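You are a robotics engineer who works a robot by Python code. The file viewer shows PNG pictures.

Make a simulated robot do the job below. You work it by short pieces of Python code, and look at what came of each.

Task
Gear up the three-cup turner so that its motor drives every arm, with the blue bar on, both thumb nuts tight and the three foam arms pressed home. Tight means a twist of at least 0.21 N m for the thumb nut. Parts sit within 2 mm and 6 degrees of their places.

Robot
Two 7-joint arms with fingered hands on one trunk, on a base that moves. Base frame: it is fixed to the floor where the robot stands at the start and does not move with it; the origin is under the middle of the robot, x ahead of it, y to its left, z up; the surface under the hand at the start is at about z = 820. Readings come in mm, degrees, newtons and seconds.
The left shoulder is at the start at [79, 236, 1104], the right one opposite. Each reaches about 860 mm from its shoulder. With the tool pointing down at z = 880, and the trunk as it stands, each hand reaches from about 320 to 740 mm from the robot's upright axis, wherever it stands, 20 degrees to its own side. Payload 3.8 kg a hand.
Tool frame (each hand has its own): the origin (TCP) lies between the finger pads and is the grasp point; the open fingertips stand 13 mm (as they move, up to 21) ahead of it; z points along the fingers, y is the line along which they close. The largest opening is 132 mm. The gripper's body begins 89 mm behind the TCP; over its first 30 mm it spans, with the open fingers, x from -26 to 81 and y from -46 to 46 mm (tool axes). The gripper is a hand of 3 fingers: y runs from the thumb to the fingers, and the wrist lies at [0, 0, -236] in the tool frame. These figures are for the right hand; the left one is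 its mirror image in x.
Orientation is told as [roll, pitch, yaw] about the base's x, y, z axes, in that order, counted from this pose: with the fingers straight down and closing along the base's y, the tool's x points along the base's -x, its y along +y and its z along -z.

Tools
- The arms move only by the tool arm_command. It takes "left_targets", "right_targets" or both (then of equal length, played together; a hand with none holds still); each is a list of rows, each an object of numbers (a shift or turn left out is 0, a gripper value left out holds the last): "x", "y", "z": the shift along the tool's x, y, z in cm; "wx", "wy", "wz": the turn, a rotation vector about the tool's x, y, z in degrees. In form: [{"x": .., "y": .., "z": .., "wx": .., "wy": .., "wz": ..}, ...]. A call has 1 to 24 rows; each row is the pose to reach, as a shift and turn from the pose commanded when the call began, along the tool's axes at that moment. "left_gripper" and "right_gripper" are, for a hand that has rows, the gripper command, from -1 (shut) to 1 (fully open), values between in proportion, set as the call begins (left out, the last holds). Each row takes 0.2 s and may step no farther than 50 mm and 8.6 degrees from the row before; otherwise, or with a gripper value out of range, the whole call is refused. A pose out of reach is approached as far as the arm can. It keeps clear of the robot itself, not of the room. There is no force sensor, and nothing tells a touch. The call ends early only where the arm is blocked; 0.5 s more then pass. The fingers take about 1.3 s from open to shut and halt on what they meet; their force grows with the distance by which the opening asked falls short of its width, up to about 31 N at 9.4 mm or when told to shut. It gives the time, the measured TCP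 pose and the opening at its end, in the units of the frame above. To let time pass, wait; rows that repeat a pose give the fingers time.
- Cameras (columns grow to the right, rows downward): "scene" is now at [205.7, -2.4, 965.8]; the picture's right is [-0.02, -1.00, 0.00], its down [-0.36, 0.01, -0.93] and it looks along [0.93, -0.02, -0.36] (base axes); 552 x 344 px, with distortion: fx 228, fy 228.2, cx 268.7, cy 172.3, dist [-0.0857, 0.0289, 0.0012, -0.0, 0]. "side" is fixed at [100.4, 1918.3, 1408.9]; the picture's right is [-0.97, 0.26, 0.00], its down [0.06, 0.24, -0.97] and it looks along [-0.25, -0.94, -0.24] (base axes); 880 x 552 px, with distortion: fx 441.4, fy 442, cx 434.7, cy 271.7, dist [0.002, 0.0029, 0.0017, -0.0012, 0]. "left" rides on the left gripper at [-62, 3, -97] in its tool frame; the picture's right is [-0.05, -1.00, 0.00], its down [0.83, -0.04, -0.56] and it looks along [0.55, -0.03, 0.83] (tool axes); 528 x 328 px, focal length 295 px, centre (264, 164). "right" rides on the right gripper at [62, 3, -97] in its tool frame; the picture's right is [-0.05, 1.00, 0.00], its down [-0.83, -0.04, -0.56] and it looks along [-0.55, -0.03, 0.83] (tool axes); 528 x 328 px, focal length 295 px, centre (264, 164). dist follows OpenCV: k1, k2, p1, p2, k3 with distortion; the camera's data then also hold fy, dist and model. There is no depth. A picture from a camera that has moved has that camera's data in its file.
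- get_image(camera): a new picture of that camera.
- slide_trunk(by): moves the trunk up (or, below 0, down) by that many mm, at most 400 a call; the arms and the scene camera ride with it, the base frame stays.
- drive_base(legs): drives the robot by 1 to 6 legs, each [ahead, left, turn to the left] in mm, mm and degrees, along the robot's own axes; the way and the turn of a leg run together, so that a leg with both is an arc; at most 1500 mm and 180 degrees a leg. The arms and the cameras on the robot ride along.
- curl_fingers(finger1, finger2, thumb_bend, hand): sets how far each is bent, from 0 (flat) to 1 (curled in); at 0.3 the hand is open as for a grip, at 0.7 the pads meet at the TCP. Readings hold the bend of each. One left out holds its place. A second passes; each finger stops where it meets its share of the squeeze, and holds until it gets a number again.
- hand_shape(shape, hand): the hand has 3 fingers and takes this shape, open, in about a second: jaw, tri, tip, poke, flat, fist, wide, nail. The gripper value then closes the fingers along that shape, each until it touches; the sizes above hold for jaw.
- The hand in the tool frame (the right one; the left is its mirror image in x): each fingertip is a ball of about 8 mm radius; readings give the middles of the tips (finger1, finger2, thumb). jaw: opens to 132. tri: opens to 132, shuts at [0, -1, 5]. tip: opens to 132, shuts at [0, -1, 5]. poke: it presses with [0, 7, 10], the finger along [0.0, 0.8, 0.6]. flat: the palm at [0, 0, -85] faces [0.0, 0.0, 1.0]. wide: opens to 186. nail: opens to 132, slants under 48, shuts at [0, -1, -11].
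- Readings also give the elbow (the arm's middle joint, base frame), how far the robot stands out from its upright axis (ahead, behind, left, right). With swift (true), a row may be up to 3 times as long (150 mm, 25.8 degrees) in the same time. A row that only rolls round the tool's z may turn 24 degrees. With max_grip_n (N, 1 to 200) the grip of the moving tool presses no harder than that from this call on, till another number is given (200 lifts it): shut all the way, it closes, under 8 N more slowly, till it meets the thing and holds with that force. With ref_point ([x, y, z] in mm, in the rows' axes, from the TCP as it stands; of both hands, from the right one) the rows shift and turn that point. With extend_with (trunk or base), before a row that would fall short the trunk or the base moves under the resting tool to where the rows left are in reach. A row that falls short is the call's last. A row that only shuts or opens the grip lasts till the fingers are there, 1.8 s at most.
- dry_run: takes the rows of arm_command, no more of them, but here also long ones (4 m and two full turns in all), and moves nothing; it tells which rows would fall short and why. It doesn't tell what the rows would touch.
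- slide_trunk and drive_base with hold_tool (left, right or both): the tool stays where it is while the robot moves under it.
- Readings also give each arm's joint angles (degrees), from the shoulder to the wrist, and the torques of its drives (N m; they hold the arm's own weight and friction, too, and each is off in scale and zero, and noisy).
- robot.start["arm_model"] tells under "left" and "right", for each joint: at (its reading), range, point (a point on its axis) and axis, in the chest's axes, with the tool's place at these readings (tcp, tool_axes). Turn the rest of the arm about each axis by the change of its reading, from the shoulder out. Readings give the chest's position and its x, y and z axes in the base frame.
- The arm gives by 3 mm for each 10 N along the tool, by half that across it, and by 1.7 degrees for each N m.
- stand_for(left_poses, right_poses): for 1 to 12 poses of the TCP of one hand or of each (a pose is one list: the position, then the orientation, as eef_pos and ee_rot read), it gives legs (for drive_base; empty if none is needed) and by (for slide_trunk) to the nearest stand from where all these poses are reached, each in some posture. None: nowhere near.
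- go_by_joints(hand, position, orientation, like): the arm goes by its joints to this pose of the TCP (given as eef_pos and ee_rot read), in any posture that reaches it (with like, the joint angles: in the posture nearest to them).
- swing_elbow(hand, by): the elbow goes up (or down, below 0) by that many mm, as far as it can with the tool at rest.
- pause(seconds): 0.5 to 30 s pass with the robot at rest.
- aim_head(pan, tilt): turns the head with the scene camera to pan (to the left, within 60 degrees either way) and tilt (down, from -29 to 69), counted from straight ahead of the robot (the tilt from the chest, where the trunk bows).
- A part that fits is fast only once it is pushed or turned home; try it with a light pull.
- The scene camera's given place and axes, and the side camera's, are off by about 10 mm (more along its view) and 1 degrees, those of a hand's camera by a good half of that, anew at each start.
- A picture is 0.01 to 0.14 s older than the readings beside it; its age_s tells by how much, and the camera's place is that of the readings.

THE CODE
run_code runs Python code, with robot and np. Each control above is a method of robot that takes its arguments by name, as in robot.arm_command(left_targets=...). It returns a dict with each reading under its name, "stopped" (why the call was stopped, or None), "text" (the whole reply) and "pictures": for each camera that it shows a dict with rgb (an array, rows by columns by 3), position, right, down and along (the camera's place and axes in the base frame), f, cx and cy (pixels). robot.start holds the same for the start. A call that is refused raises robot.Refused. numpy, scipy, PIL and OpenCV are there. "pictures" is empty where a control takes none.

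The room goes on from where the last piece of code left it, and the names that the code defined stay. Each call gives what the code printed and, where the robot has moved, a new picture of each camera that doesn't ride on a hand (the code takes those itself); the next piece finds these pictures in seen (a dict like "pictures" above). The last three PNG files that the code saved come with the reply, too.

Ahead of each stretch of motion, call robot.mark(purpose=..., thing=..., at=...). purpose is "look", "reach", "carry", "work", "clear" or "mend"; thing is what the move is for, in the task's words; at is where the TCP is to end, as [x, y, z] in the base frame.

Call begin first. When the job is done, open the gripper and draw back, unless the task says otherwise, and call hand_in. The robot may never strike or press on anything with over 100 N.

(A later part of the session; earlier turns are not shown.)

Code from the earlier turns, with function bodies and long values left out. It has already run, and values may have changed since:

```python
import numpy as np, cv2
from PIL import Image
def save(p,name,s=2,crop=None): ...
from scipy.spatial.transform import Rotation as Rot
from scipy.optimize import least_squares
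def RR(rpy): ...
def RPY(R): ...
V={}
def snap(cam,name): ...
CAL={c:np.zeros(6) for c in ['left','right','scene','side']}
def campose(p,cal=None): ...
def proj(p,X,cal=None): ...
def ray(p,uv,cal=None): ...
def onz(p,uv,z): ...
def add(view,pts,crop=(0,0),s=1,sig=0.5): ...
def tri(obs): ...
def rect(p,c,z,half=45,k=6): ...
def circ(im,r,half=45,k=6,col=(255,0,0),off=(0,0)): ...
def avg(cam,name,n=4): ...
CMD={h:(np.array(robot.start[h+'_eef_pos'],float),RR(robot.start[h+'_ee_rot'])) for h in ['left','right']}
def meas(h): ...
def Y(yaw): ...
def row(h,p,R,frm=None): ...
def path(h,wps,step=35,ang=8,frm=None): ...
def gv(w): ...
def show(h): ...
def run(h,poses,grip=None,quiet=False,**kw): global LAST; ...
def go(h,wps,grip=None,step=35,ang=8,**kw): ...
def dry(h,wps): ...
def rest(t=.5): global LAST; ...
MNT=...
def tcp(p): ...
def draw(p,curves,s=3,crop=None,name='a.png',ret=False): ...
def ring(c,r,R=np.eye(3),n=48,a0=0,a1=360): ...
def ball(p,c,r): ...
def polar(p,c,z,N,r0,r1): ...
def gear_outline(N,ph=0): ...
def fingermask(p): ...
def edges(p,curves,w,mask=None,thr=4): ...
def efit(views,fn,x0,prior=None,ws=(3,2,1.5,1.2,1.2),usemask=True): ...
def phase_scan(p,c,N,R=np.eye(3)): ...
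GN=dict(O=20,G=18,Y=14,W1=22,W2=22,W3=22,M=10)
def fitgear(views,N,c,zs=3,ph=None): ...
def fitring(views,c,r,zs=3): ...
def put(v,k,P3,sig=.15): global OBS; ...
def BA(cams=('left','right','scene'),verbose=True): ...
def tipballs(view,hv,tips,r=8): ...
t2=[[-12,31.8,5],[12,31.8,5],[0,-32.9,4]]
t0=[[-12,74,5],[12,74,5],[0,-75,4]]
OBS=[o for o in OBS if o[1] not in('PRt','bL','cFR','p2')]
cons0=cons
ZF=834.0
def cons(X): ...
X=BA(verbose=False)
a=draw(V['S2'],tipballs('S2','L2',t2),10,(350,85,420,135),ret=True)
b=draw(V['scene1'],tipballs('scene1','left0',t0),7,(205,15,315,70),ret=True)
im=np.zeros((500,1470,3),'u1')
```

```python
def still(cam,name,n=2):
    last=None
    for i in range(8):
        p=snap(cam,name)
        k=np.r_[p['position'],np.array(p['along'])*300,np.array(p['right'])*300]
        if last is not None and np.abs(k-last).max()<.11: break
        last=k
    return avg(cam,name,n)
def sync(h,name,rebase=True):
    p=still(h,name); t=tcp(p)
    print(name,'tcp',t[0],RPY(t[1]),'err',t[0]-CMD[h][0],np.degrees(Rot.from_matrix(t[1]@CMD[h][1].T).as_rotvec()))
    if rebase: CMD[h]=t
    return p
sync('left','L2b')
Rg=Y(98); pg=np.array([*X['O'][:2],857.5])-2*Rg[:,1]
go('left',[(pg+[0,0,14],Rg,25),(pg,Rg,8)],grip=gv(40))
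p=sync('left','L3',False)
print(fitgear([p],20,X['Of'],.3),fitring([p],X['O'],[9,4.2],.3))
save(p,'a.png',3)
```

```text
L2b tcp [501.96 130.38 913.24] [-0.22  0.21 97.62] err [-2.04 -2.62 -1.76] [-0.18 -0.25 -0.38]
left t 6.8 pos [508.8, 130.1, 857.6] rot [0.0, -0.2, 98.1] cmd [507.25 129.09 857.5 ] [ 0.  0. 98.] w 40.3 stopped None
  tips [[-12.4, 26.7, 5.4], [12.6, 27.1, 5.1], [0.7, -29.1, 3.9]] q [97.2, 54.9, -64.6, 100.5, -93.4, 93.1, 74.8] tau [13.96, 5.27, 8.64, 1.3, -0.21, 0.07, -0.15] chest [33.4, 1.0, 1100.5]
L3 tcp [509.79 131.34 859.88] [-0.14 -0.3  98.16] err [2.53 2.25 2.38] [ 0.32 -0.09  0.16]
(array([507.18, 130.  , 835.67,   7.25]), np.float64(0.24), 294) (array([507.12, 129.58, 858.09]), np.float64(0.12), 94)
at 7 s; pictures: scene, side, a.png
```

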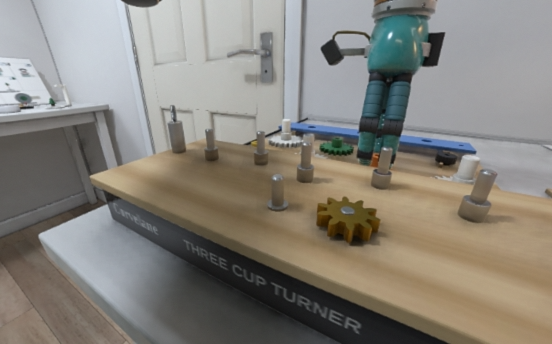

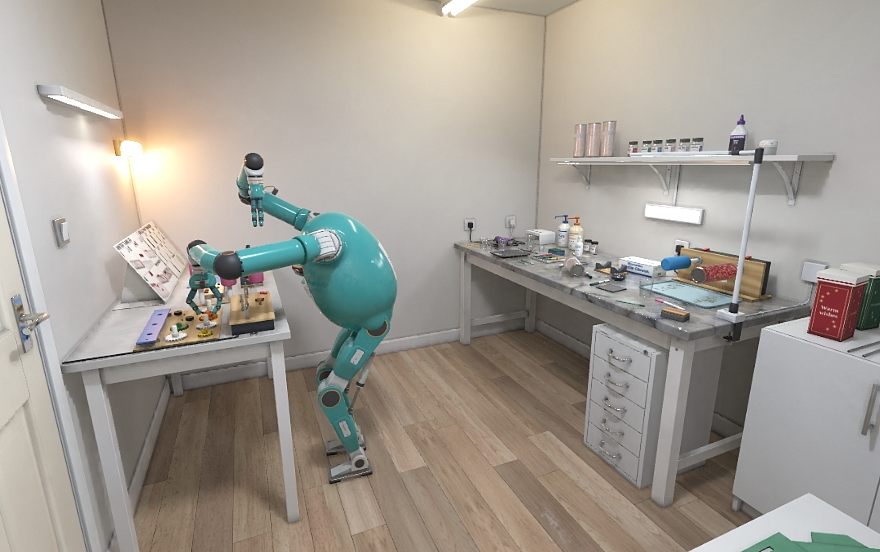

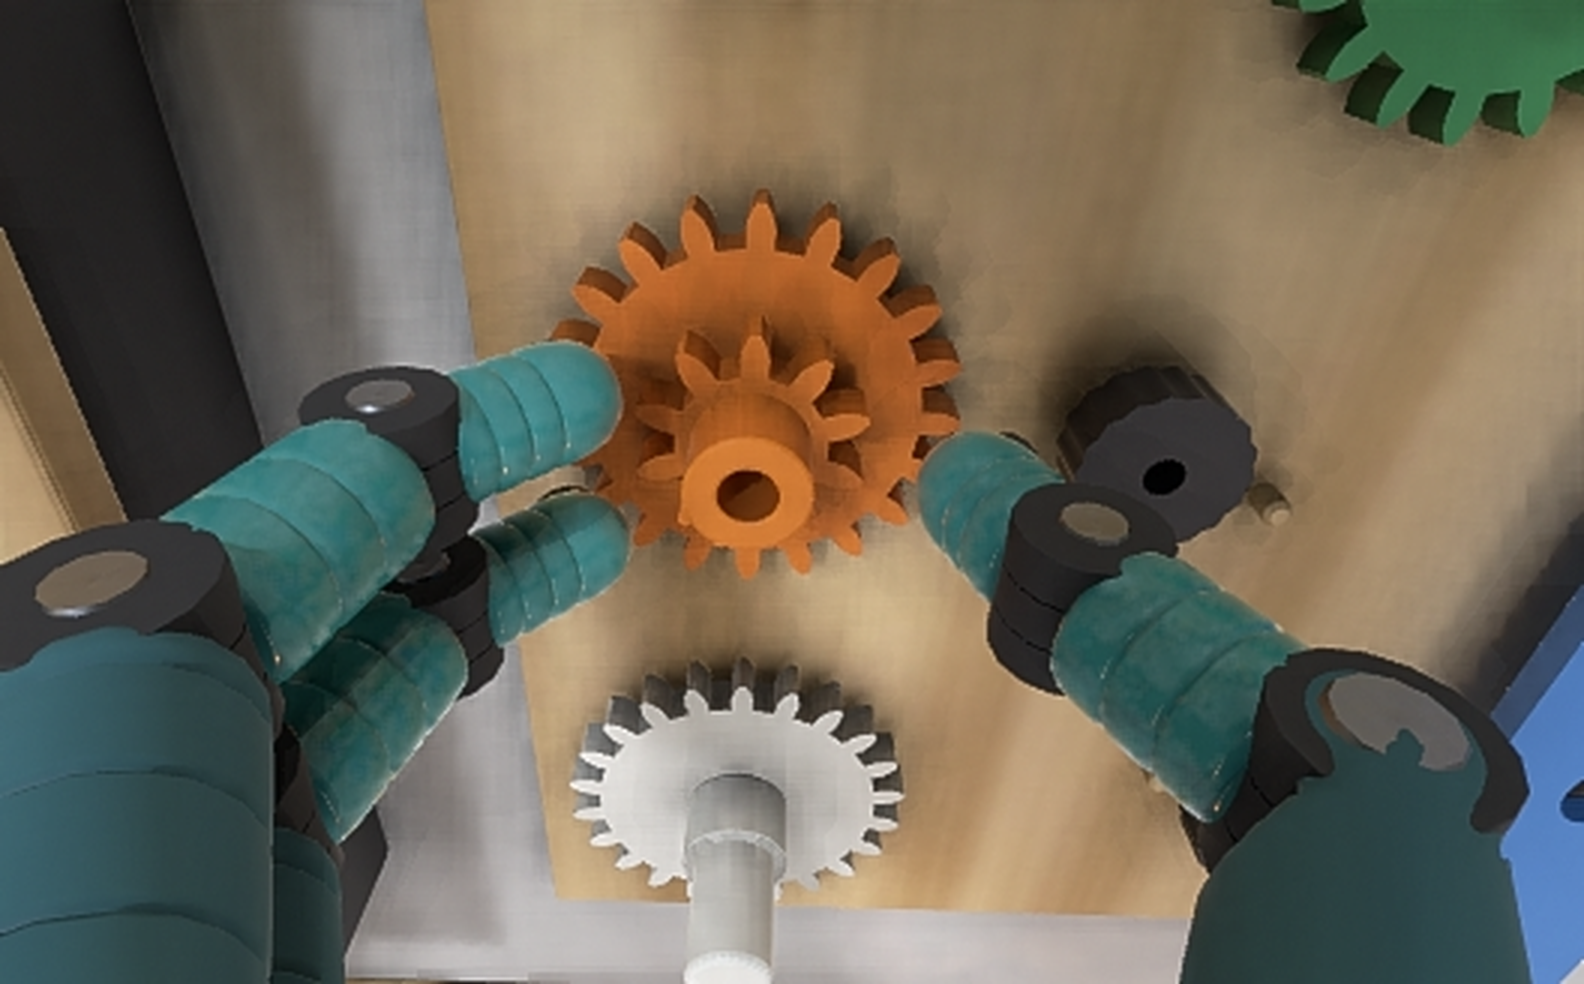

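```python
avg('scene','S3',3)
g=lambda n:cv2.cvtColor(V[n]['rgb'][150:330,100:540],cv2.COLOR_RGB2GRAY).astype('f4')
def shift(a,b):
    M=np.eye(2,3,dtype='f4'); cv2.findTransformECC(a,b,M,cv2.MOTION_TRANSLATION); return M[:,2]
print(shift(g('scene1'),g('S2')),shift(g('S2'),g('S3')),V['scene1']['position'],V['S2']['position'],V['S3']['position'])
def campose(p,cal=None):
    c=(cal or CAL)[p['cam']]
    if '_Rg' not in p:
        Rg=np.array([p['right'],p['down'],p['along']]).T
        U,_,Vt=np.linalg.svd(Rg); p['_Rg']=U@Vt
    Rg=p['_Rg']; R=Rg@Rot.from_rotvec(np.radians(c[3:6])).as_matrix(); t=np.array(p['position'])+Rg@c[:3]
    if 'd' in p:
        R=Rot.from_rotvec(np.radians(p['d'][3:])).as_matrix()@R; t=t+p['d'][:3]
    return R,t
def tcp(p):
    "tool pose from the (corrected) camera pose"
    t,Rm=MNT[p['cam']]; R,c=campose(p); k=CAL[p['cam']]
    Rg=R@Rot.from_rotvec(np.radians(k[3:6])).as_matrix().T; c=c-Rg@k[:3]
    U,_,Vt=np.linalg.svd(Rg@Rm.T); Rt=U@Vt
    return c-Rt@t,Rt
DS=np.array([.8,.8,.8,.12,.12,.12])
def BA(cams=('left','right','scene'),verbose=True):
    names=sorted({k for _,k,_,_ in OBS}); X0=[]
    for n in names:
        o=[(v,uv) for v,k,uv,_ in OBS if k==n]
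        X0.append(X[n] if n in X else tri(o) if len(o)>1 else onz(V[o[0][0]],o[0][1],850))
    X0=np.array(X0); ix={n:i for i,n in enumerate(names)}
    pri={'left':[3.5]*3+[.4]*3,'right':[3.5]*3+[.4]*3,'scene':[7,7,20]+[.7]*3}
    byv={}
    for v,k,uv,s in OBS: byv.setdefault(v,[]).append((ix[k],uv,s))
    byv={v:(np.array([a[0] for a in l]),np.array([a[1] for a in l]),np.array([a[2] for a in l])[:,None]) for v,l in byv.items()}
    vs=list(byv); nc=6*len(cams); nv=6*len(vs)
    def un(x):
        for i,c in enumerate(cams): CAL[c]=x[6*i:6*i+6].copy()
        for i,v in enumerate(vs): V[v]['d']=x[nc+6*i:nc+6*i+6].copy()
        return x[nc+nv:].reshape(-1,3)
    def f(x):
        P_=un(x)
        r=[((proj(V[v],P_[i])-uv)/s).ravel() for v,(i,uv,s) in byv.items()]
        r+=[CAL[c]/pri[c] for c in cams]+[V[v]['d']/DS for v in vs]+[cons(dict(zip(names,P_))),(P_-X0).ravel()/50]
        return np.concatenate(r)
    s=least_squares(f,np.concatenate([CAL[c] for c in cams]+[V[v].get('d',np.zeros(6)) for v in vs]+[X0.ravel()]),loss='soft_l1',max_nfev=40)
    P_=un(s.x); X.update(dict(zip(names,P_)))
    sd=np.sqrt(np.diag(np.linalg.inv(s.jac.T@s.jac)))
    for i,c in enumerate(cams): print(c,CAL[c],'+-',sd[6*i:6*i+6])
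    for v in vs: print(v,V[v]['d'])
    if verbose:
        for n in names: print(n,X[n],' '.join('%s%s'%(v,np.round(proj(V[v],X[n])-uv,1).tolist()) for v,k,uv,_ in OBS if k==n))
    return X
p=V['L3']
put('L3','Of',fitgear([p],20,X['Of']+[1.8,1,1.3],1)[0][:3]); put('L3','O',fitring([p],X['O']+[1.8,1,1.3],[9,4.2],1)[0])
put('L3','W1f',fitgear([p],22,X['W1f']+[1.8,1,1.3],1)[0][:3]); put('L3','N1',fitring([p],X['N1']+[1.8,1,1.3],[3.2],1)[0])
X=BA()
print(tcp(V['L3'])[0],RPY(tcp(V['L3'])[1]))
```

```text
[ 1.57 -1.46] [-0.23 -0.  ] [182.4  65.3 960.7] [182.2  65.3 959.3] [182.2  65.4 959.3]
left [ 2.33 -3.32 -1.17  0.29 -0.01  0.51] +- [0.91 1.02 0.85 0.17 0.17 0.18]
right [-3.96  3.97 -4.42  0.15 -0.15  0.11] +- [1.97 2.23 1.76 0.23 0.22 0.22]
scene [ 6.6  -1.59 25.68  0.73  0.23  0.52] +- [1.3  1.08 1.21 0.18 0.19 0.13]
right0 [ 0.03 -0.14  0.2  -0.    0.01 -0.02]
scene0 [ 0.17  0.3  -0.23  0.02 -0.01  0.  ]
scene1 [ 0.12 -0.38  0.25 -0.   -0.01 -0.01]
left0 [-0.11 -0.09  0.08 -0.04  0.   -0.03]
L1 [-0.12 -0.17 -0.22  0.01 -0.02 -0.01]
L2 [ 0.63  0.83  0.73  0.04 -0.05  0.03]
L3 [-0.81 -0.12 -0.51 -0.04  0.11 -0.01]
A [375.1   43.56 900.47] right0[0.1, 0.5] scene0[0.1, 0.6] scene1[-0.1, -0.1] L1[0.0, 0.5]
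B [386.78 102.44 900.47] right0[0.1, 0.8] scene0[0.1, 0.4] scene1[0.6, -0.1] left0[-0.4, 0.2] L1[0.0, 0.1]
C [360.46 156.29 900.46] right0[0.2, 0.2] scene0[-0.2, 0.3] scene1[0.4, -0.8] L1[-0.0, -0.2]
D [368.   209.78 900.47] right0[0.2, 0.2] scene1[0.1, 0.4] left0[0.1, 0.2]
E [347.05 259.55 900.48] right0[-0.0, 0.3] scene1[-0.0, 0.3] left0[-0.1, -0.1]
F [312.81 150.49 890.37] right0[0.5, 0.2] scene1[0.2, 0.3] L1[0.0, 0.4]
G [584.91 215.67 847.75] right0[-0.0, 0.2] scene0[-0.4, -0.1] scene1[0.2, 0.1] L1[0.0, -0.0]
Gf [584.94 215.69 833.99] L1[-0.0, 0.0] right0[0.0, -0.1]
M [318.4  105.79 879.88] right0[-0.3, -0.2] scene0[0.3, -0.4] scene1[-0.0, 0.4] L1[0.1, 0.3]
Mf [318.42 105.73 879.29] scene1[-0.1, -0.0] scene0[-0.0, -0.1] right0[-0.2, -0.6] L1[-0.0, -0.2]
N1 [568.85 134.49 840.88] right0[0.1, 0.3] scene0[-0.0, -0.2] L2[0.0, 0.1] L1[-0.0, -0.0] L3[-0.0, -0.0]
N2 [627.57  52.56 841.57] right0[0.2, 0.4] scene1[0.3, 0.1] L1[-0.0, -0.0]
O [505.39 129.88 856.89] right0[-0.0, 0.1] scene0[0.0, -0.0] L2[-0.0, 0.0] left0[0.0, -0.0] L3[0.0, 0.0]
Of [505.44 129.87 833.99] L2[-0.0, -0.1] left0[0.0, 0.0] right0[-0.1, -0.1] L3[-0.0, 0.0]
PLs [340.38 310.96 903.62] scene1[-0.3, -0.1] left0[0.1, 0.1]
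PLt [340.69 311.15 921.23] scene1[0.1, 0.1] left0[-0.1, 0.1]
PRs [381.75  -7.65 903.63] right0[-0.0, -0.0] scene0[-0.0, 0.2]
W1 [517.54  36.04 870.39] right0[0.2, -0.1] scene0[-0.2, 0.3] scene1[0.1, -0.2] L2[0.7, 0.2]
W1f [517.56  36.05 833.98] L2[-0.0, -0.0] right0[0.0, -0.1] L3[-0.0, 0.0]
W2 [493.17 224.12 870.4 ] scene0[0.1, 0.2] scene1[0.4, 0.1] left0[-0.2, -0.4] L1[-0.1, 0.5]
W2f [493.17 224.11 833.99] L1[0.0, -0.0] left0[-0.0, 0.0] right0[-0.0, -0.2]
W3 [568.44 311.34 870.4 ] scene0[-0.0, 0.3] scene1[0.1, -0.4]
Y [481.57 313.39 847.76] left0[0.0, -0.0]
Yf [481.59 313.37 833.98] left0[-0.0, 0.0]
b1 [680.14  84.89 845.84] right0[-0.1, -0.2] scene0[0.1, -0.5] scene1[-0.1, 0.3] L2[0.0, 0.0]
b2 [666.86 198.43 844.86] right0[-0.0, -0.0] scene0[0.1, -0.2] scene1[-0.1, 0.1]
b3 [654.35 302.67 844.44] scene0[0.0, 0.0] scene1[-0.0, -0.0]
bR [687.8   33.16 844.48] right0[-0.1, -0.2] scene0[0.5, -0.3] scene1[-0.4, -0.0]
cFL [395.94 337.27 867.63] scene1[-0.2, -0.1] left0[0.1, -0.1]
cNL [250.09 317.85 868.66] scene1[-0.1, -0.1] left0[0.1, -0.2]
cNR [295.15 -36.89 868.49] right0[0.2, 0.1] scene0[0.1, 0.0]
p1 [597.41 125.76 830.1 ] L1[0.3, 0.1] L2[-0.1, -0.3]
[508.78 131.14 859.4 ] [-0.02 -0.28 98.15]
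at 7 s; pictures: none, as the robot has not moved
```

```python
CMD['left']=tcp(V['L3'])
Rg=Y(98); pg=np.array([*X['O'][:2],857.6])-2.2*Rg[:,1]
go('left',[(pg,Rg)],quiet=True)
run('left',[CMD['left']],grip=-1,max_grip_n=15)
p=sync('left','L4',False)
def inhand(p,P3):
    t,R=tcp(p); return R.T@(np.asarray(P3)-t)
x=fitgear([p],20,X['Of'],1); y=fitring([p],X['O'],[9,4.2],1)
print(x,y,inhand(p,x[0][:3]),inhand(p,y[0]))
save(p,'a.png',3)
```

```text
left t 9.1 pos [507.7, 128.5, 858.4] rot [0.5, -0.1, 98.2] cmd [507.56 130.19 857.6 ] [ 0.  0. 98.] w 9.9 stopped None
  tips [[-13.0, 12.8, 4.6], [11.9, 11.4, 5.0], [-0.1, -14.0, 3.8]] q [97.0, 54.8, -64.5, 100.5, -93.1, 93.0, 74.8] tau [13.8, 4.78, 8.18, 1.25, -0.25, 0.03, -0.06] chest [33.3, 1.0, 1100.5]
L4 tcp [506.42 130.44 859.6 ] [ 0.49  0.02 98.17] err [-1.15  0.25  2.  ] [-0.09  0.48  0.17]
(array([504.03, 130.73, 835.08,   8.23]), np.float64(0.28), 226) (array([504.03, 130.77, 858.04]), np.float64(0.12), 75) [-0.63  2.11 24.54] [-0.67  2.3   1.58]
at 9 s; pictures: scene, side, a.png
```

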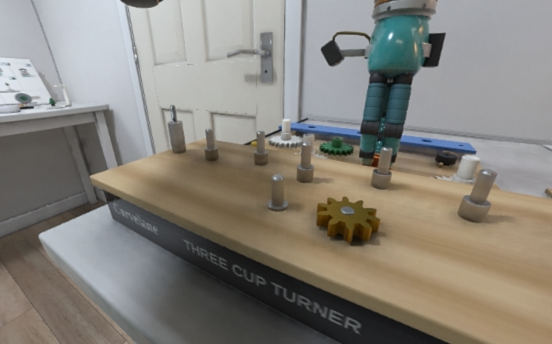

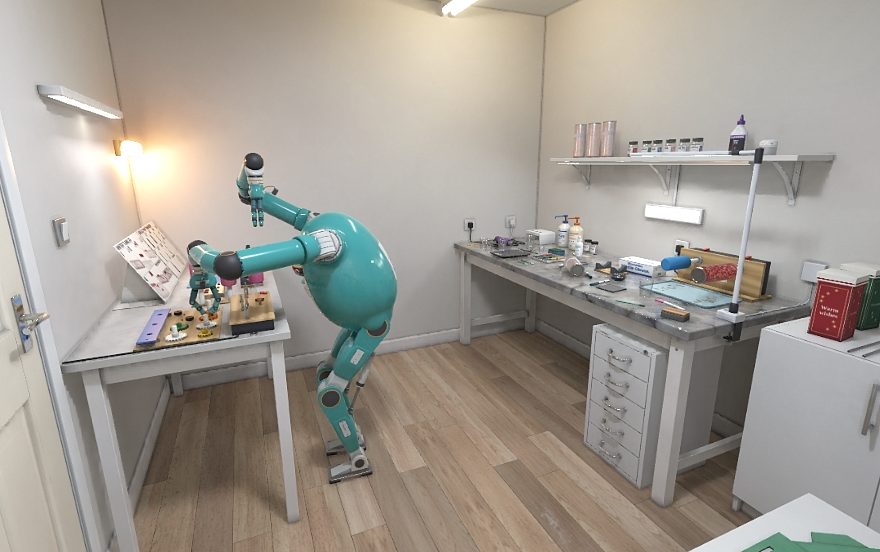

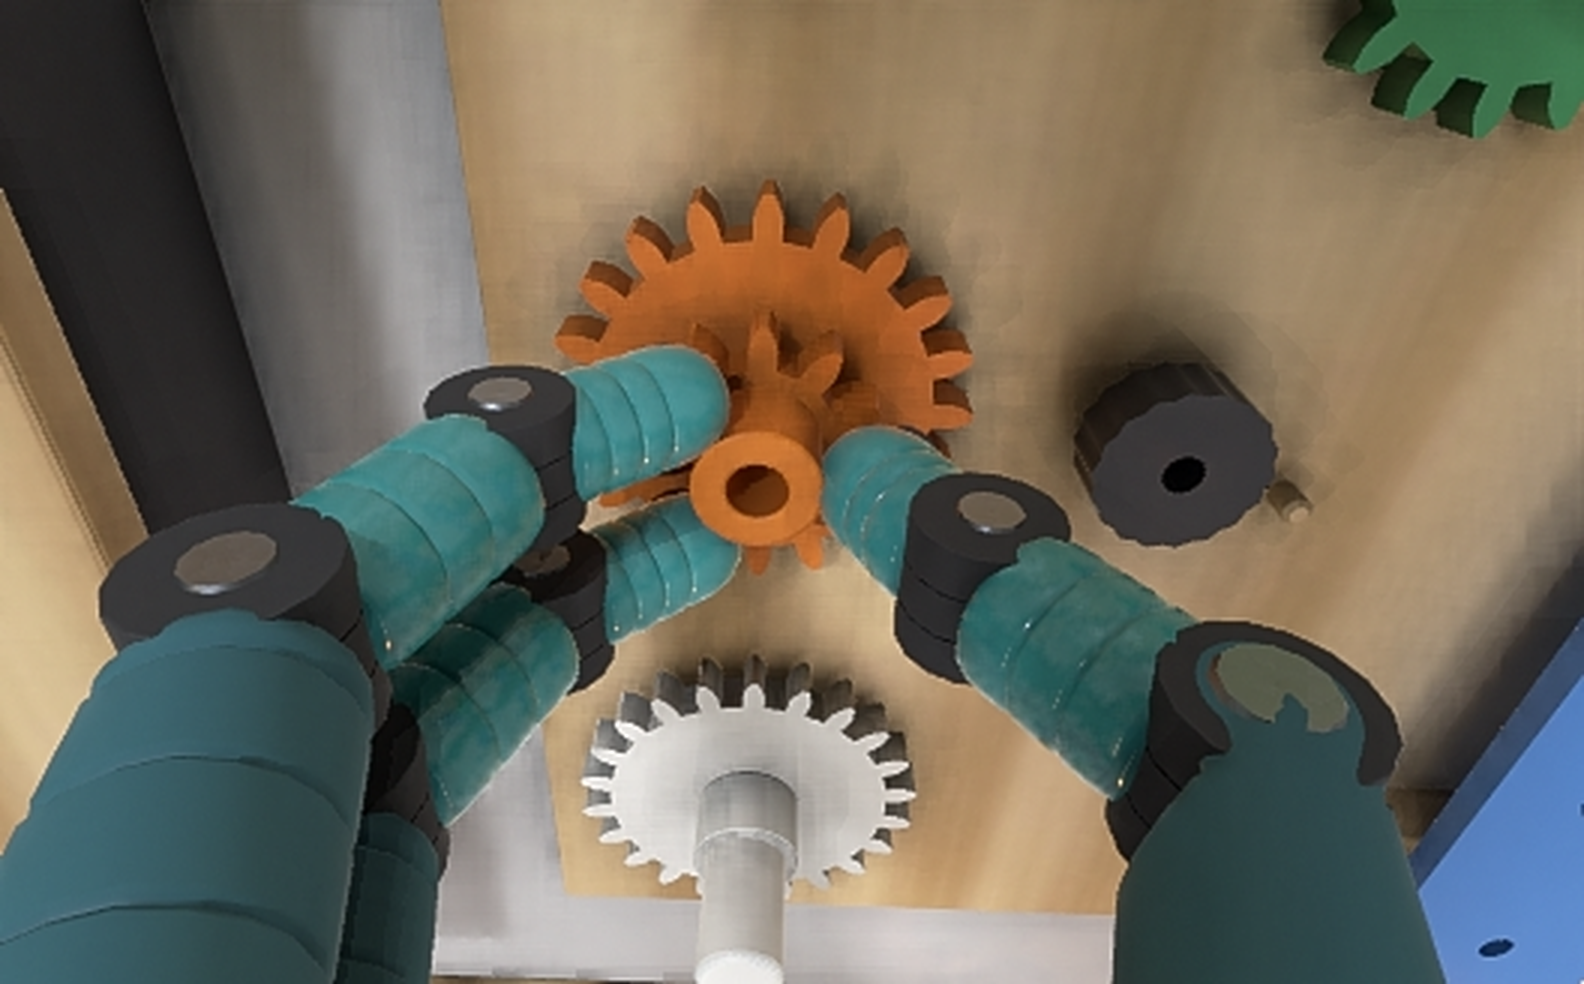

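```python
robot.mark(purpose='carry',thing='orange double gear',at=[315,151,902])
gO=np.array([-0.63,2.1,24.5])
Rp=Y(105.8); pF=np.array([*X['F'][:2],0])-Rp@np.array([gO[0],gO[1],0])
p0=CMD['left'][0]
go('left',[(p0+[0,0,12],Rg,12),(p0+[-4,0,50],Rg,25),(p0+[-18,2,85],Y(99),35),(p0+[-50,5,102],Y(100),35),(pF+[35,-3,958],Y(105),35),(pF+[8,0,950],Rp,30),(pF+[0,0,932],Rp,12)])
p=sync('left','L5',False); avg('scene','S5',3)
save(p,'a.png',3); save(V['S5'],'b.png',5,(150,50,450,270))
```

```text
left t 12.3 pos [315.6, 151.0, 932.2] rot [0.2, 0.1, 105.7] cmd [315.   150.46 932.  ] [  0.    0.  105.8] w 10.1 stopped None
  tips [[-11.9, 12.4, 5.0], [12.6, 10.4, 4.6], [-0.1, -13.0, 4.8]] q [99.6, 68.9, -55.0, 142.1, -77.0, 95.6, 112.8] tau [9.51, 4.22, 6.89, -0.34, -0.06, 0.01, -0.12] chest [32.2, 1.0, 1101.7]
L5 tcp [313.47 150.95 931.85] [  0.26  -0.04 105.73] err [-1.53  0.49 -0.15] [-0.03  0.26 -0.07]
at 12 s; pictures: scene, side, a.png, b.png
```

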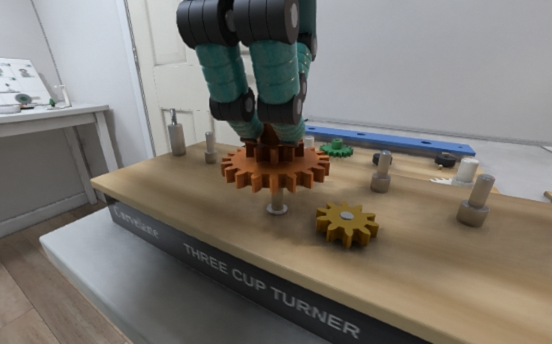

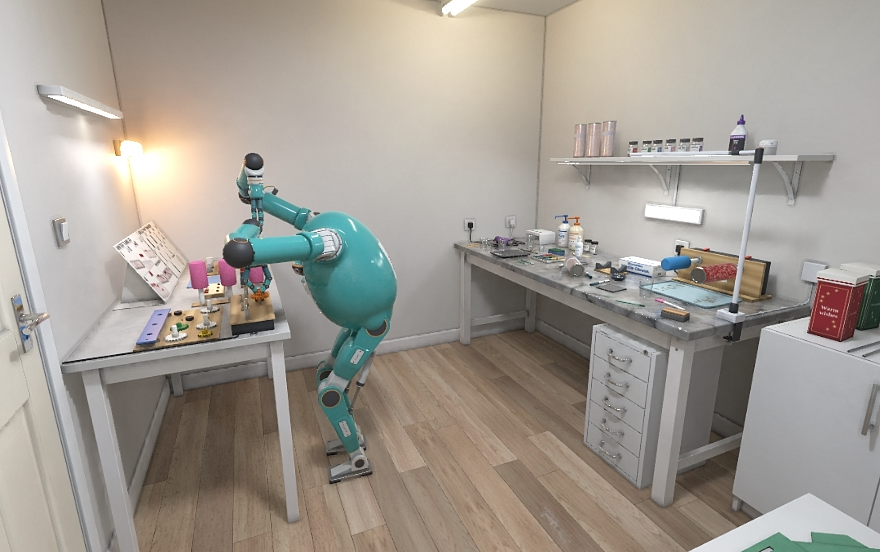

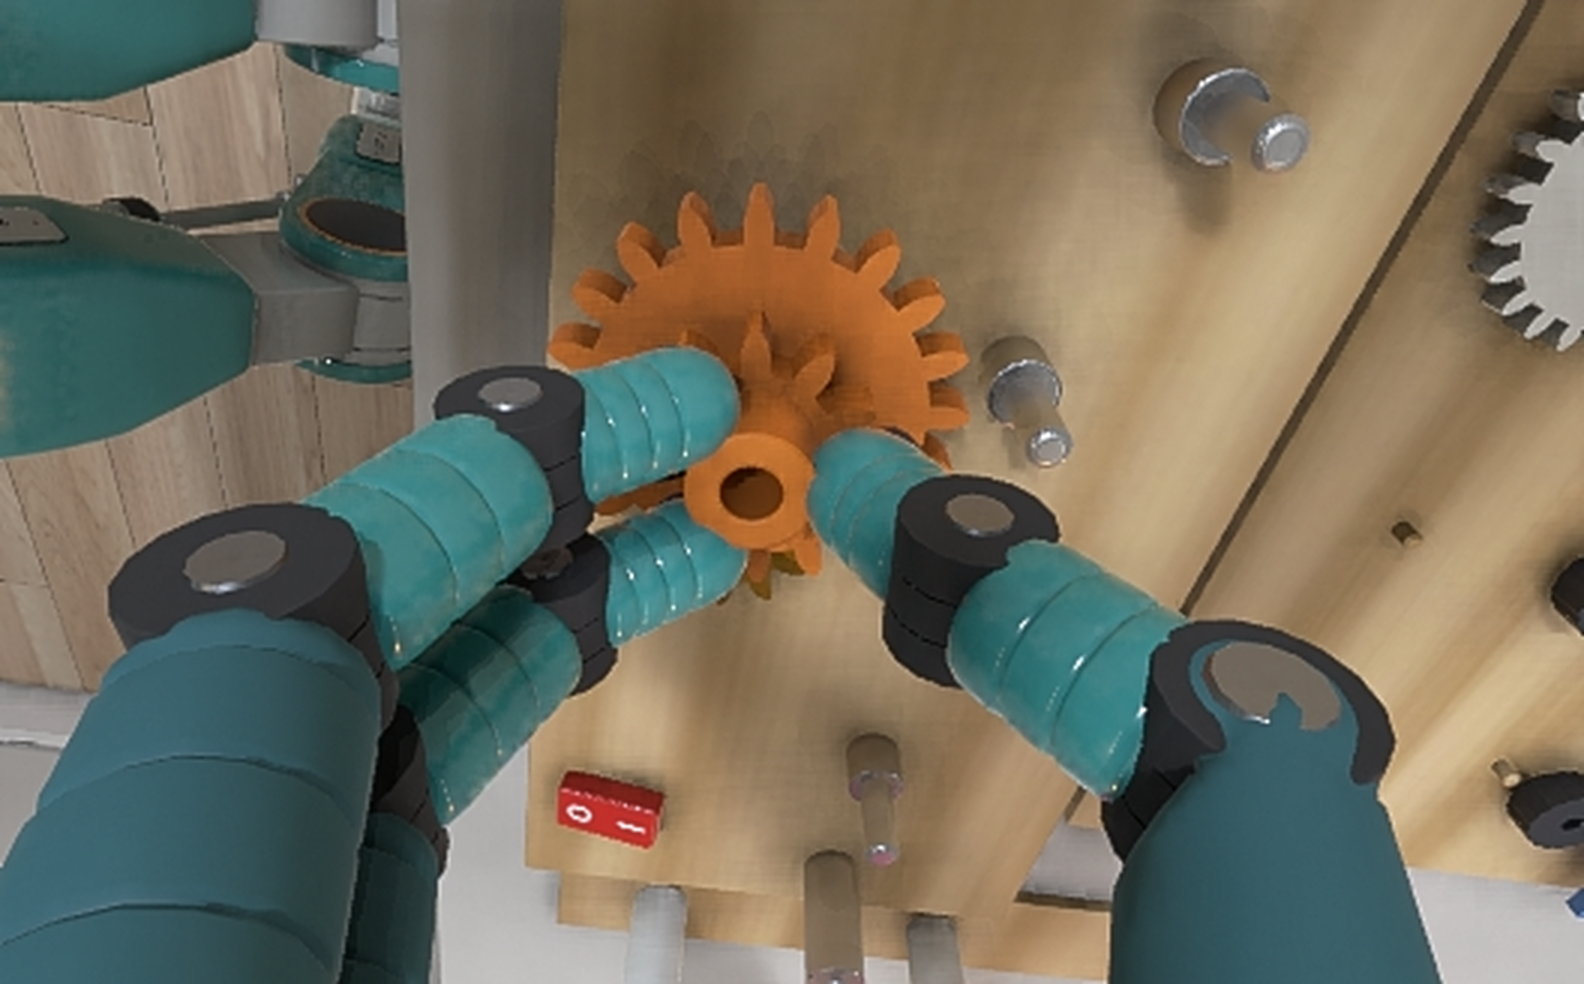

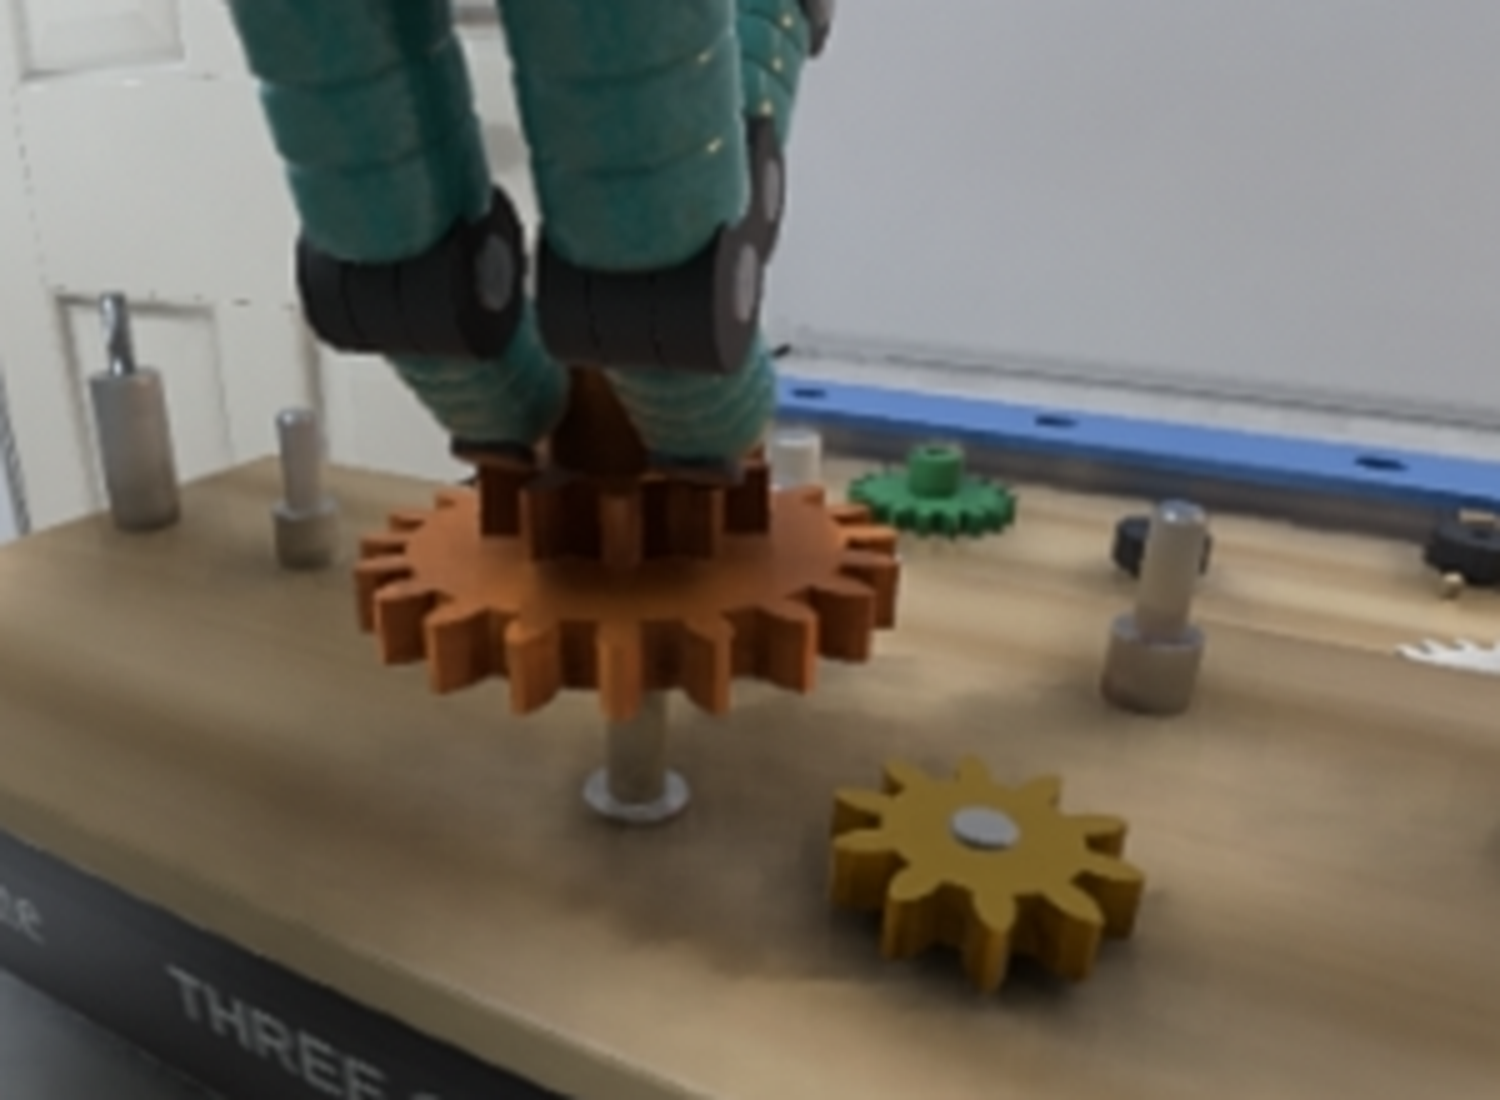

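```python
def sil(p,c,r,z0,z1,e=0,base=True,top='all',n=8,hide=0):
    "outline curves of an upright cylinder as camera p sees it"
    _,t=campose(p); d=t[:2]-np.asarray(c)[:2]; D=np.hypot(*d); a0=np.arctan2(d[1],d[0]); H=t[2]
    th=np.arccos(np.clip(r/D,-1,1)); out=[]
    P3=lambda a,rr,z:np.stack(np.broadcast_arrays(c[0]+rr*np.cos(a0+a),c[1]+rr*np.sin(a0+a),z),-1)
    for s in(-1,1): out.append(P3(s*th,r,np.linspace(z0,z1-e,n+1)))
    if base: out.append(P3(np.linspace(-th,th,13),r,z0))
    far=np.linspace(th,2*np.pi-th,15)
    if e>0:
        ph=np.clip(np.arctan2(r-e/2-D*np.cos(far),max(H-z1,1)),0,np.pi/2)
        if top: out.append(P3(far,r-e+e*np.cos(ph),z1-e+e*np.sin(ph)))
    else:
        if top in('all','near'): out.append(P3(np.linspace(-th,th,13),r,z1))
        if top in('all','far'):
            if hide:
                out.append(P3(np.linspace(th,np.pi-hide,5),r,z1)); out.append(P3(np.linspace(np.pi+hide,2*np.pi-th,5),r,z1))
            else: out.append(P3(far,r,z1))
    return out
DIM=dict(zb=868.5,zc=880.,zt=900.8,zcF=870.,ztF=890.8,zs=903.6,zst=921.3,rc=7.,rp=4.,e=2.,rs=8.,zm=879.3,phm=25.2,rt=3.)
B2={k:X[k][:2].copy() for k in 'ABCDEFM'}; B2['PR']=X['PRs'][:2].copy(); B2['PL']=X['PLs'][:2].copy()
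def item(p,k,B=None,D=None):
    B=B or B2; D=D or DIM; c=B[k.rstrip('_')]
    if k in 'ABCDE': return sil(p,c,D['rc'],D['zb'],D['zc'],hide=.8,n=5)+sil(p,c,D['rp'],D['zc'],D['zt'],D['e'],base=False)
    if k=='F': return sil(p,c,D['rc'],D['zb'],D['zcF'],hide=.8,n=1)+sil(p,c,D['rp'],D['zcF'],D['ztF'],D['e'],base=False)
    if k=='F_': return sil(p,c,D['rc'],D['zb'],D['zcF'],hide=.8,n=1)+sil(p,c,D['rp'],D['zcF'],D['zcF']+9,D['e'],base=False,top=None)
    if k in('PR','PL'): return sil(p,c,D['rs'],D['zb'],D['zs'],hide=.6,n=12)+sil(p,c,D['rt'],D['zs'],D['zst'],1.5,base=False)
    if k=='M': return [gear_outline(10,D['phm'])+[*c,D['zm']]]
VIS={'scene0':['PR','A','B','C','M'],'scene1':['PL','A','B','C','D','E','F','M'],'S5':['PL','A','B','E','F_','M'],'L5':['D','C','A'],'L1':['F','C','B','A','M'],'left0':['PL','E','D'],'right0':['PR','A','B','C','D','E','F','M']}
def cur(v,ks=None): return [c for k in (ks or VIS[v]) for c in item(V[v],k)]
draw(V['scene1'],cur('scene1'),4,(150,90,520,260),'a.png'); draw(V['L5'],cur('L5'),4,(200,0,480,328),'b.png')
```

```text
at 12 s; pictures: a.png, b.png
```

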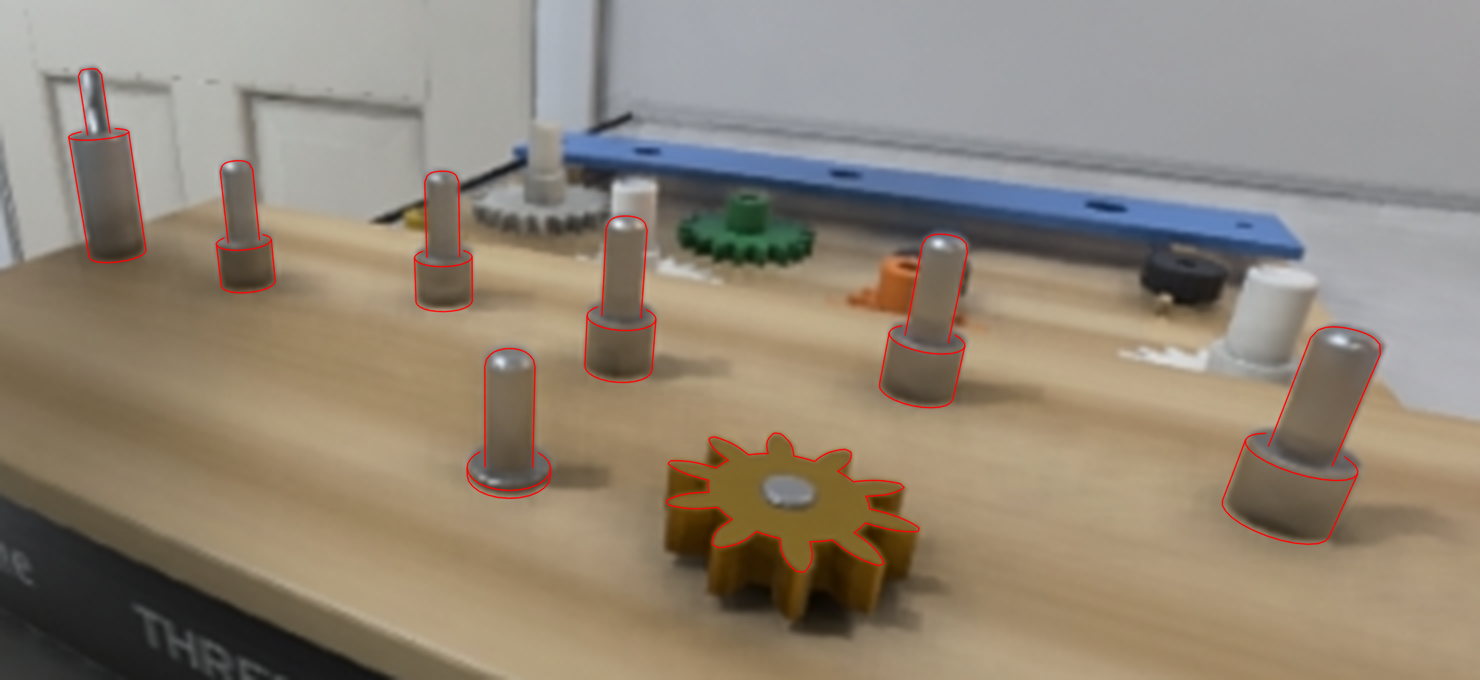

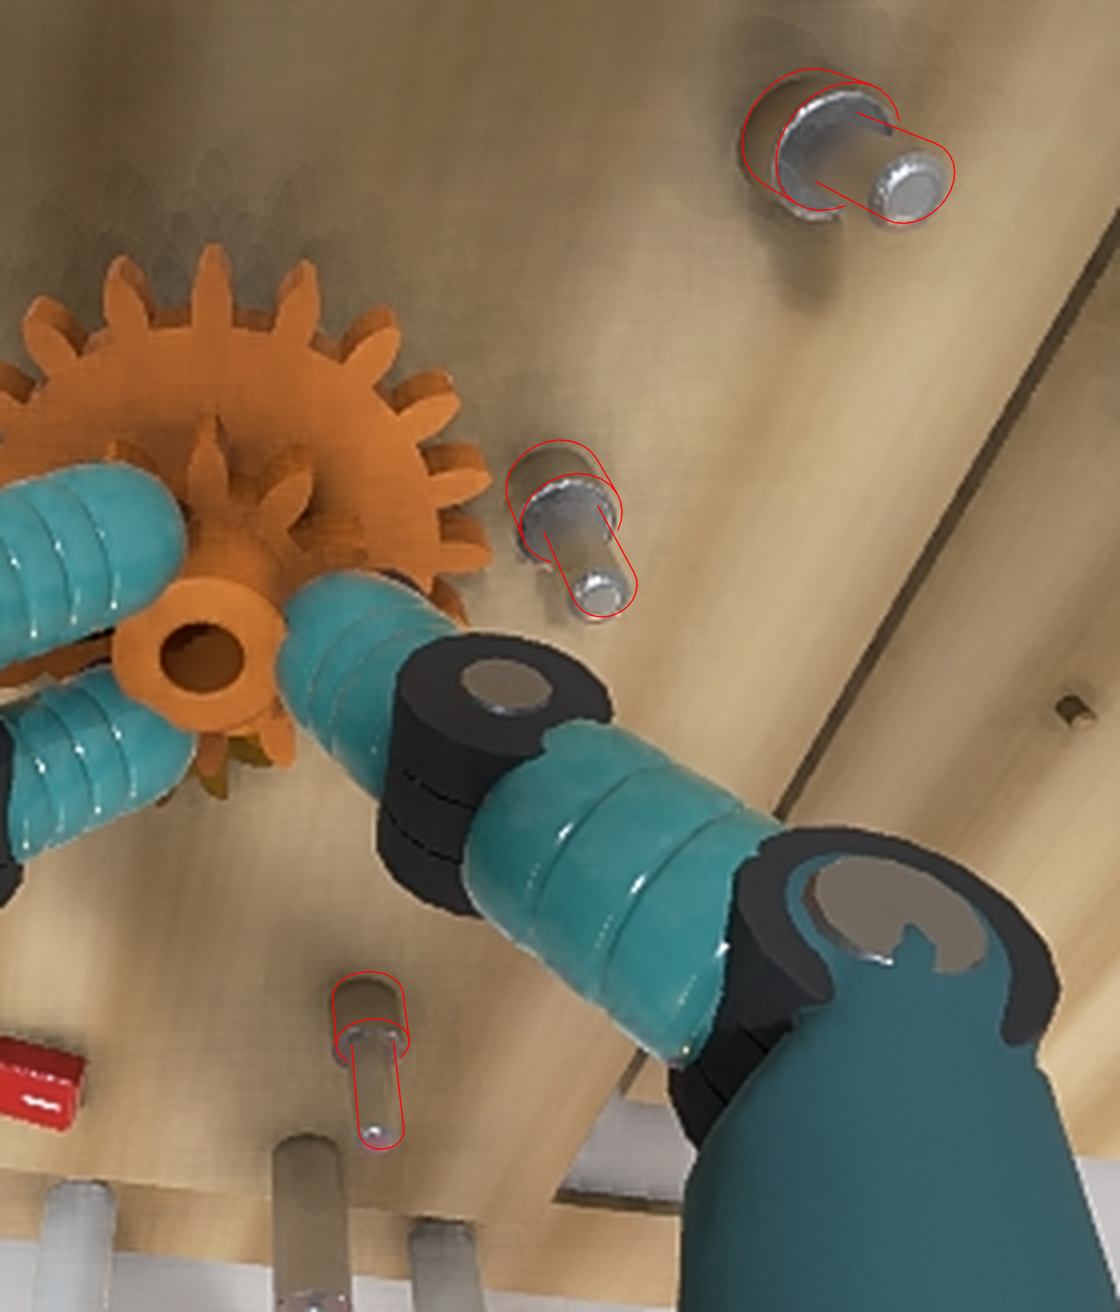

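```python
import time
def cedges(p,curves,w,mask):
    e=edges(p,curves,w,mask); return [np.concatenate([a[i] for a in e]) for i in range(3)]
def mids(curves): return np.concatenate([(c[1:]+c[:-1])/2 for c in curves])
def msk(p):
    if '_m' not in p: p['_m']=fingermask(p)
    return p['_m']
def boardfit(vs,cams=('left','scene','right'),ws=(3,2,1.3,1.2)):
    kb=list(B2); kd=list(DIM); c0={c:CAL[c].copy() for c in cams}; d0=np.array([DIM[k] for k in kd]); b0=np.array([B2[k] for k in kb])
    def un(x):
        i=0
        for c in cams: CAL[c]=x[i:i+6].copy(); i+=6
        for v in vs: V[v]['d']=x[i:i+6].copy(); i+=6
        for k in kb: B2[k]=x[i:i+2].copy(); i+=2
        for k in kd: DIM[k]=x[i]; i+=1
    x=np.concatenate([CAL[c] for c in cams]+[V[v].get('d',np.zeros(6)) for v in vs]+[b0.ravel(),d0])
    for w in ws:
        un(x); E={v:cedges(V[v],cur(v),w,msk(V[v])) for v in vs}
        def f(x):
            un(x); r=[]
            for v in vs:
                q,n,wt=E[v]; e=((proj(V[v],mids(cur(v)))-q)*n).sum(1)*wt/.4
                r.append(np.sign(e)*np.sqrt(np.log1p(e*e))*.6)
            r+=[(CAL[c]-c0[c])/np.array([1,1,1,.17,.17,.17]) for c in cams]+[V[v]['d']/DS for v in vs]
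            r.append((np.array([DIM[k] for k in kd])-d0)/np.array([.15 if k=='zm' else 1 for k in kd]))
            r.append([(np.linalg.norm(B2[a]-B2[b])-d)/.15 for (a,b),d in zip(['AB','BC','CD','DE','CF','FM'],[60,60,54,54,48,45])])
            u=B2['PL']-B2['PR']; u=u/np.linalg.norm(u)
            r.append([(u[0]*(B2[k]-B2['PR'])[1]-u[1]*(B2[k]-B2['PR'])[0])/.05 for k in 'ACE'])
            return np.concatenate(r)
        x=least_squares(f,x,max_nfev=4).x
    un(x)
t=time.time(); boardfit(list(VIS)); print(time.time()-t)
print(CAL); print({v:V[v]['d'] for v in VIS}); print(B2); print({k:round(float(v),2) for k,v in DIM.items()})
for a,b in ['AB','BC','CD','DE','CF','FM','AC','CE',('PR','A'),('PL','E')]: print(a,b,round(np.linalg.norm(B2[a]-B2[b]),2),end='; ')
```

```text
62.57460427284241
{'left': array([ 3.01, -3.4 , -0.75,  0.32, -0.06,  0.55]), 'right': array([-4.02,  3.78, -4.36,  0.17, -0.18,  0.11]), 'scene': array([ 7.15, -1.73, 25.79,  0.75,  0.18,  0.54]), 'side': array([0., 0., 0., 0., 0., 0.])}
{'scene0': array([ 0.25,  0.44, -0.06, -0.06,  0.02, -0.01]), 'scene1': array([ 0.17, -0.35,  0.03,  0.05,  0.01,  0.02]), 'S5': array([ 0.2 , -0.37,  0.09,  0.04,  0.01,  0.01]), 'L5': array([ 0.16,  0.84,  0.48,  0.02, -0.05, -0.03]), 'L1': array([-0.45, -0.39, -0.66,  0.04,  0.05,  0.03]), 'left0': array([-0.26, -0.14, -0.08, -0.  , -0.01, -0.03]), 'right0': array([-0.08, -0.03, -0.1 , -0.01,  0.01, -0.01])}
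{'A': array([375.08,  43.4 ]), 'B': array([386.37, 102.2 ]), 'C': array([360.67, 156.35]), 'D': array([368.45, 209.7 ]), 'E': array([347.49, 259.45]), 'F': array([313.01, 150.17]), 'M': array([318.77, 105.6 ]), 'PR': array([381.63,  -8.  ]), 'PL': array([340.91, 311.09])}
{'zb': 869.15, 'zc': 880.86, 'zt': 901.18, 'zcF': 871.01, 'ztF': 891.32, 'zs': 904.02, 'zst': 922.21, 'rc': 6.87, 'rp': 3.93, 'e': 1.83, 'rs': 7.8, 'zm': 879.2, 'phm': 25.31, 'rt': 2.52}
A B 59.87; B C 59.94; C D 53.91; D E 53.99; C F 48.05; F M 44.95; A C 113.86; C E 103.94; PR A 51.81; PL E 52.06;
at 12 s; pictures: none, as the robot has not moved
```

```python
def visible_side(p,N,c,ph,h,R=np.eye(3)):
    "lower outline of the teeth that face the camera, and their upright tip edges"
    o=gear_outline(N,ph); _,t=campose(p); d=R.T@(t-c); a0=np.arctan2(d[1],d[0]); out=[]
    k=len(o)//N
    for i in range(N):
        a=np.radians(ph)+2*np.pi*i/N
        if np.cos(a-a0)>.45: out.append(c+(o[i*k+4:i*k+11]-[0,0,h])@R.T)
    return out
def tilt(x): return Rot.from_rotvec(np.radians([x[4],x[5],0])).as_matrix()
def heldO(x,p):
    R=tilt(x); c=x[:3]
    if p['cam']=='scene':
        return [gear_outline(20,x[3])@R.T+c]+visible_side(p,20,c,x[3],x[6],R)
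    return [gear_outline(20,x[3])@R.T+c,ring(c+R[:,2]*23,9,R),ring(c+R[:,2]*23,4.2,R)]
t,R=tcp(V['L5']); c=t+R@gO
for vs in [['L5'],['S5'],['L5','S5']]:
    x,e,n=efit([V[v] for v in vs],heldO,[*c,15.9,0,0,8],np.array([3,3,3,5,2,2,2]))
    print(vs,x,e,n,'offset from pin',x[:2]-tilt(x)[:2,2]*x[6]-B2['F'])
draw(V['S5'],heldO(x,V['S5'])+cur('S5'),6,(200,120,400,260),'a.png'); draw(V['L5'],heldO(x,V['L5'])+cur('L5'),4,(170,0,450,220),'b.png')
```

```text
['L5'] [311.36 151.35 908.15  16.77  -1.25  -0.55   8.  ] 0.22825098311452088 288 offset from pin [-1.57  1.  ]
['S5'] [310.85 150.33 908.03  16.42  -1.14  -0.68   7.69] 0.2630464488896132 347 offset from pin [-2.07  0.  ]
['L5', 'S5'] [311.47 151.13 907.67  16.86  -1.05  -0.67   7.8 ] 0.2766199522859359 624 offset from pin [-1.45  0.81]
at 12 s; pictures: a.png, b.png
```

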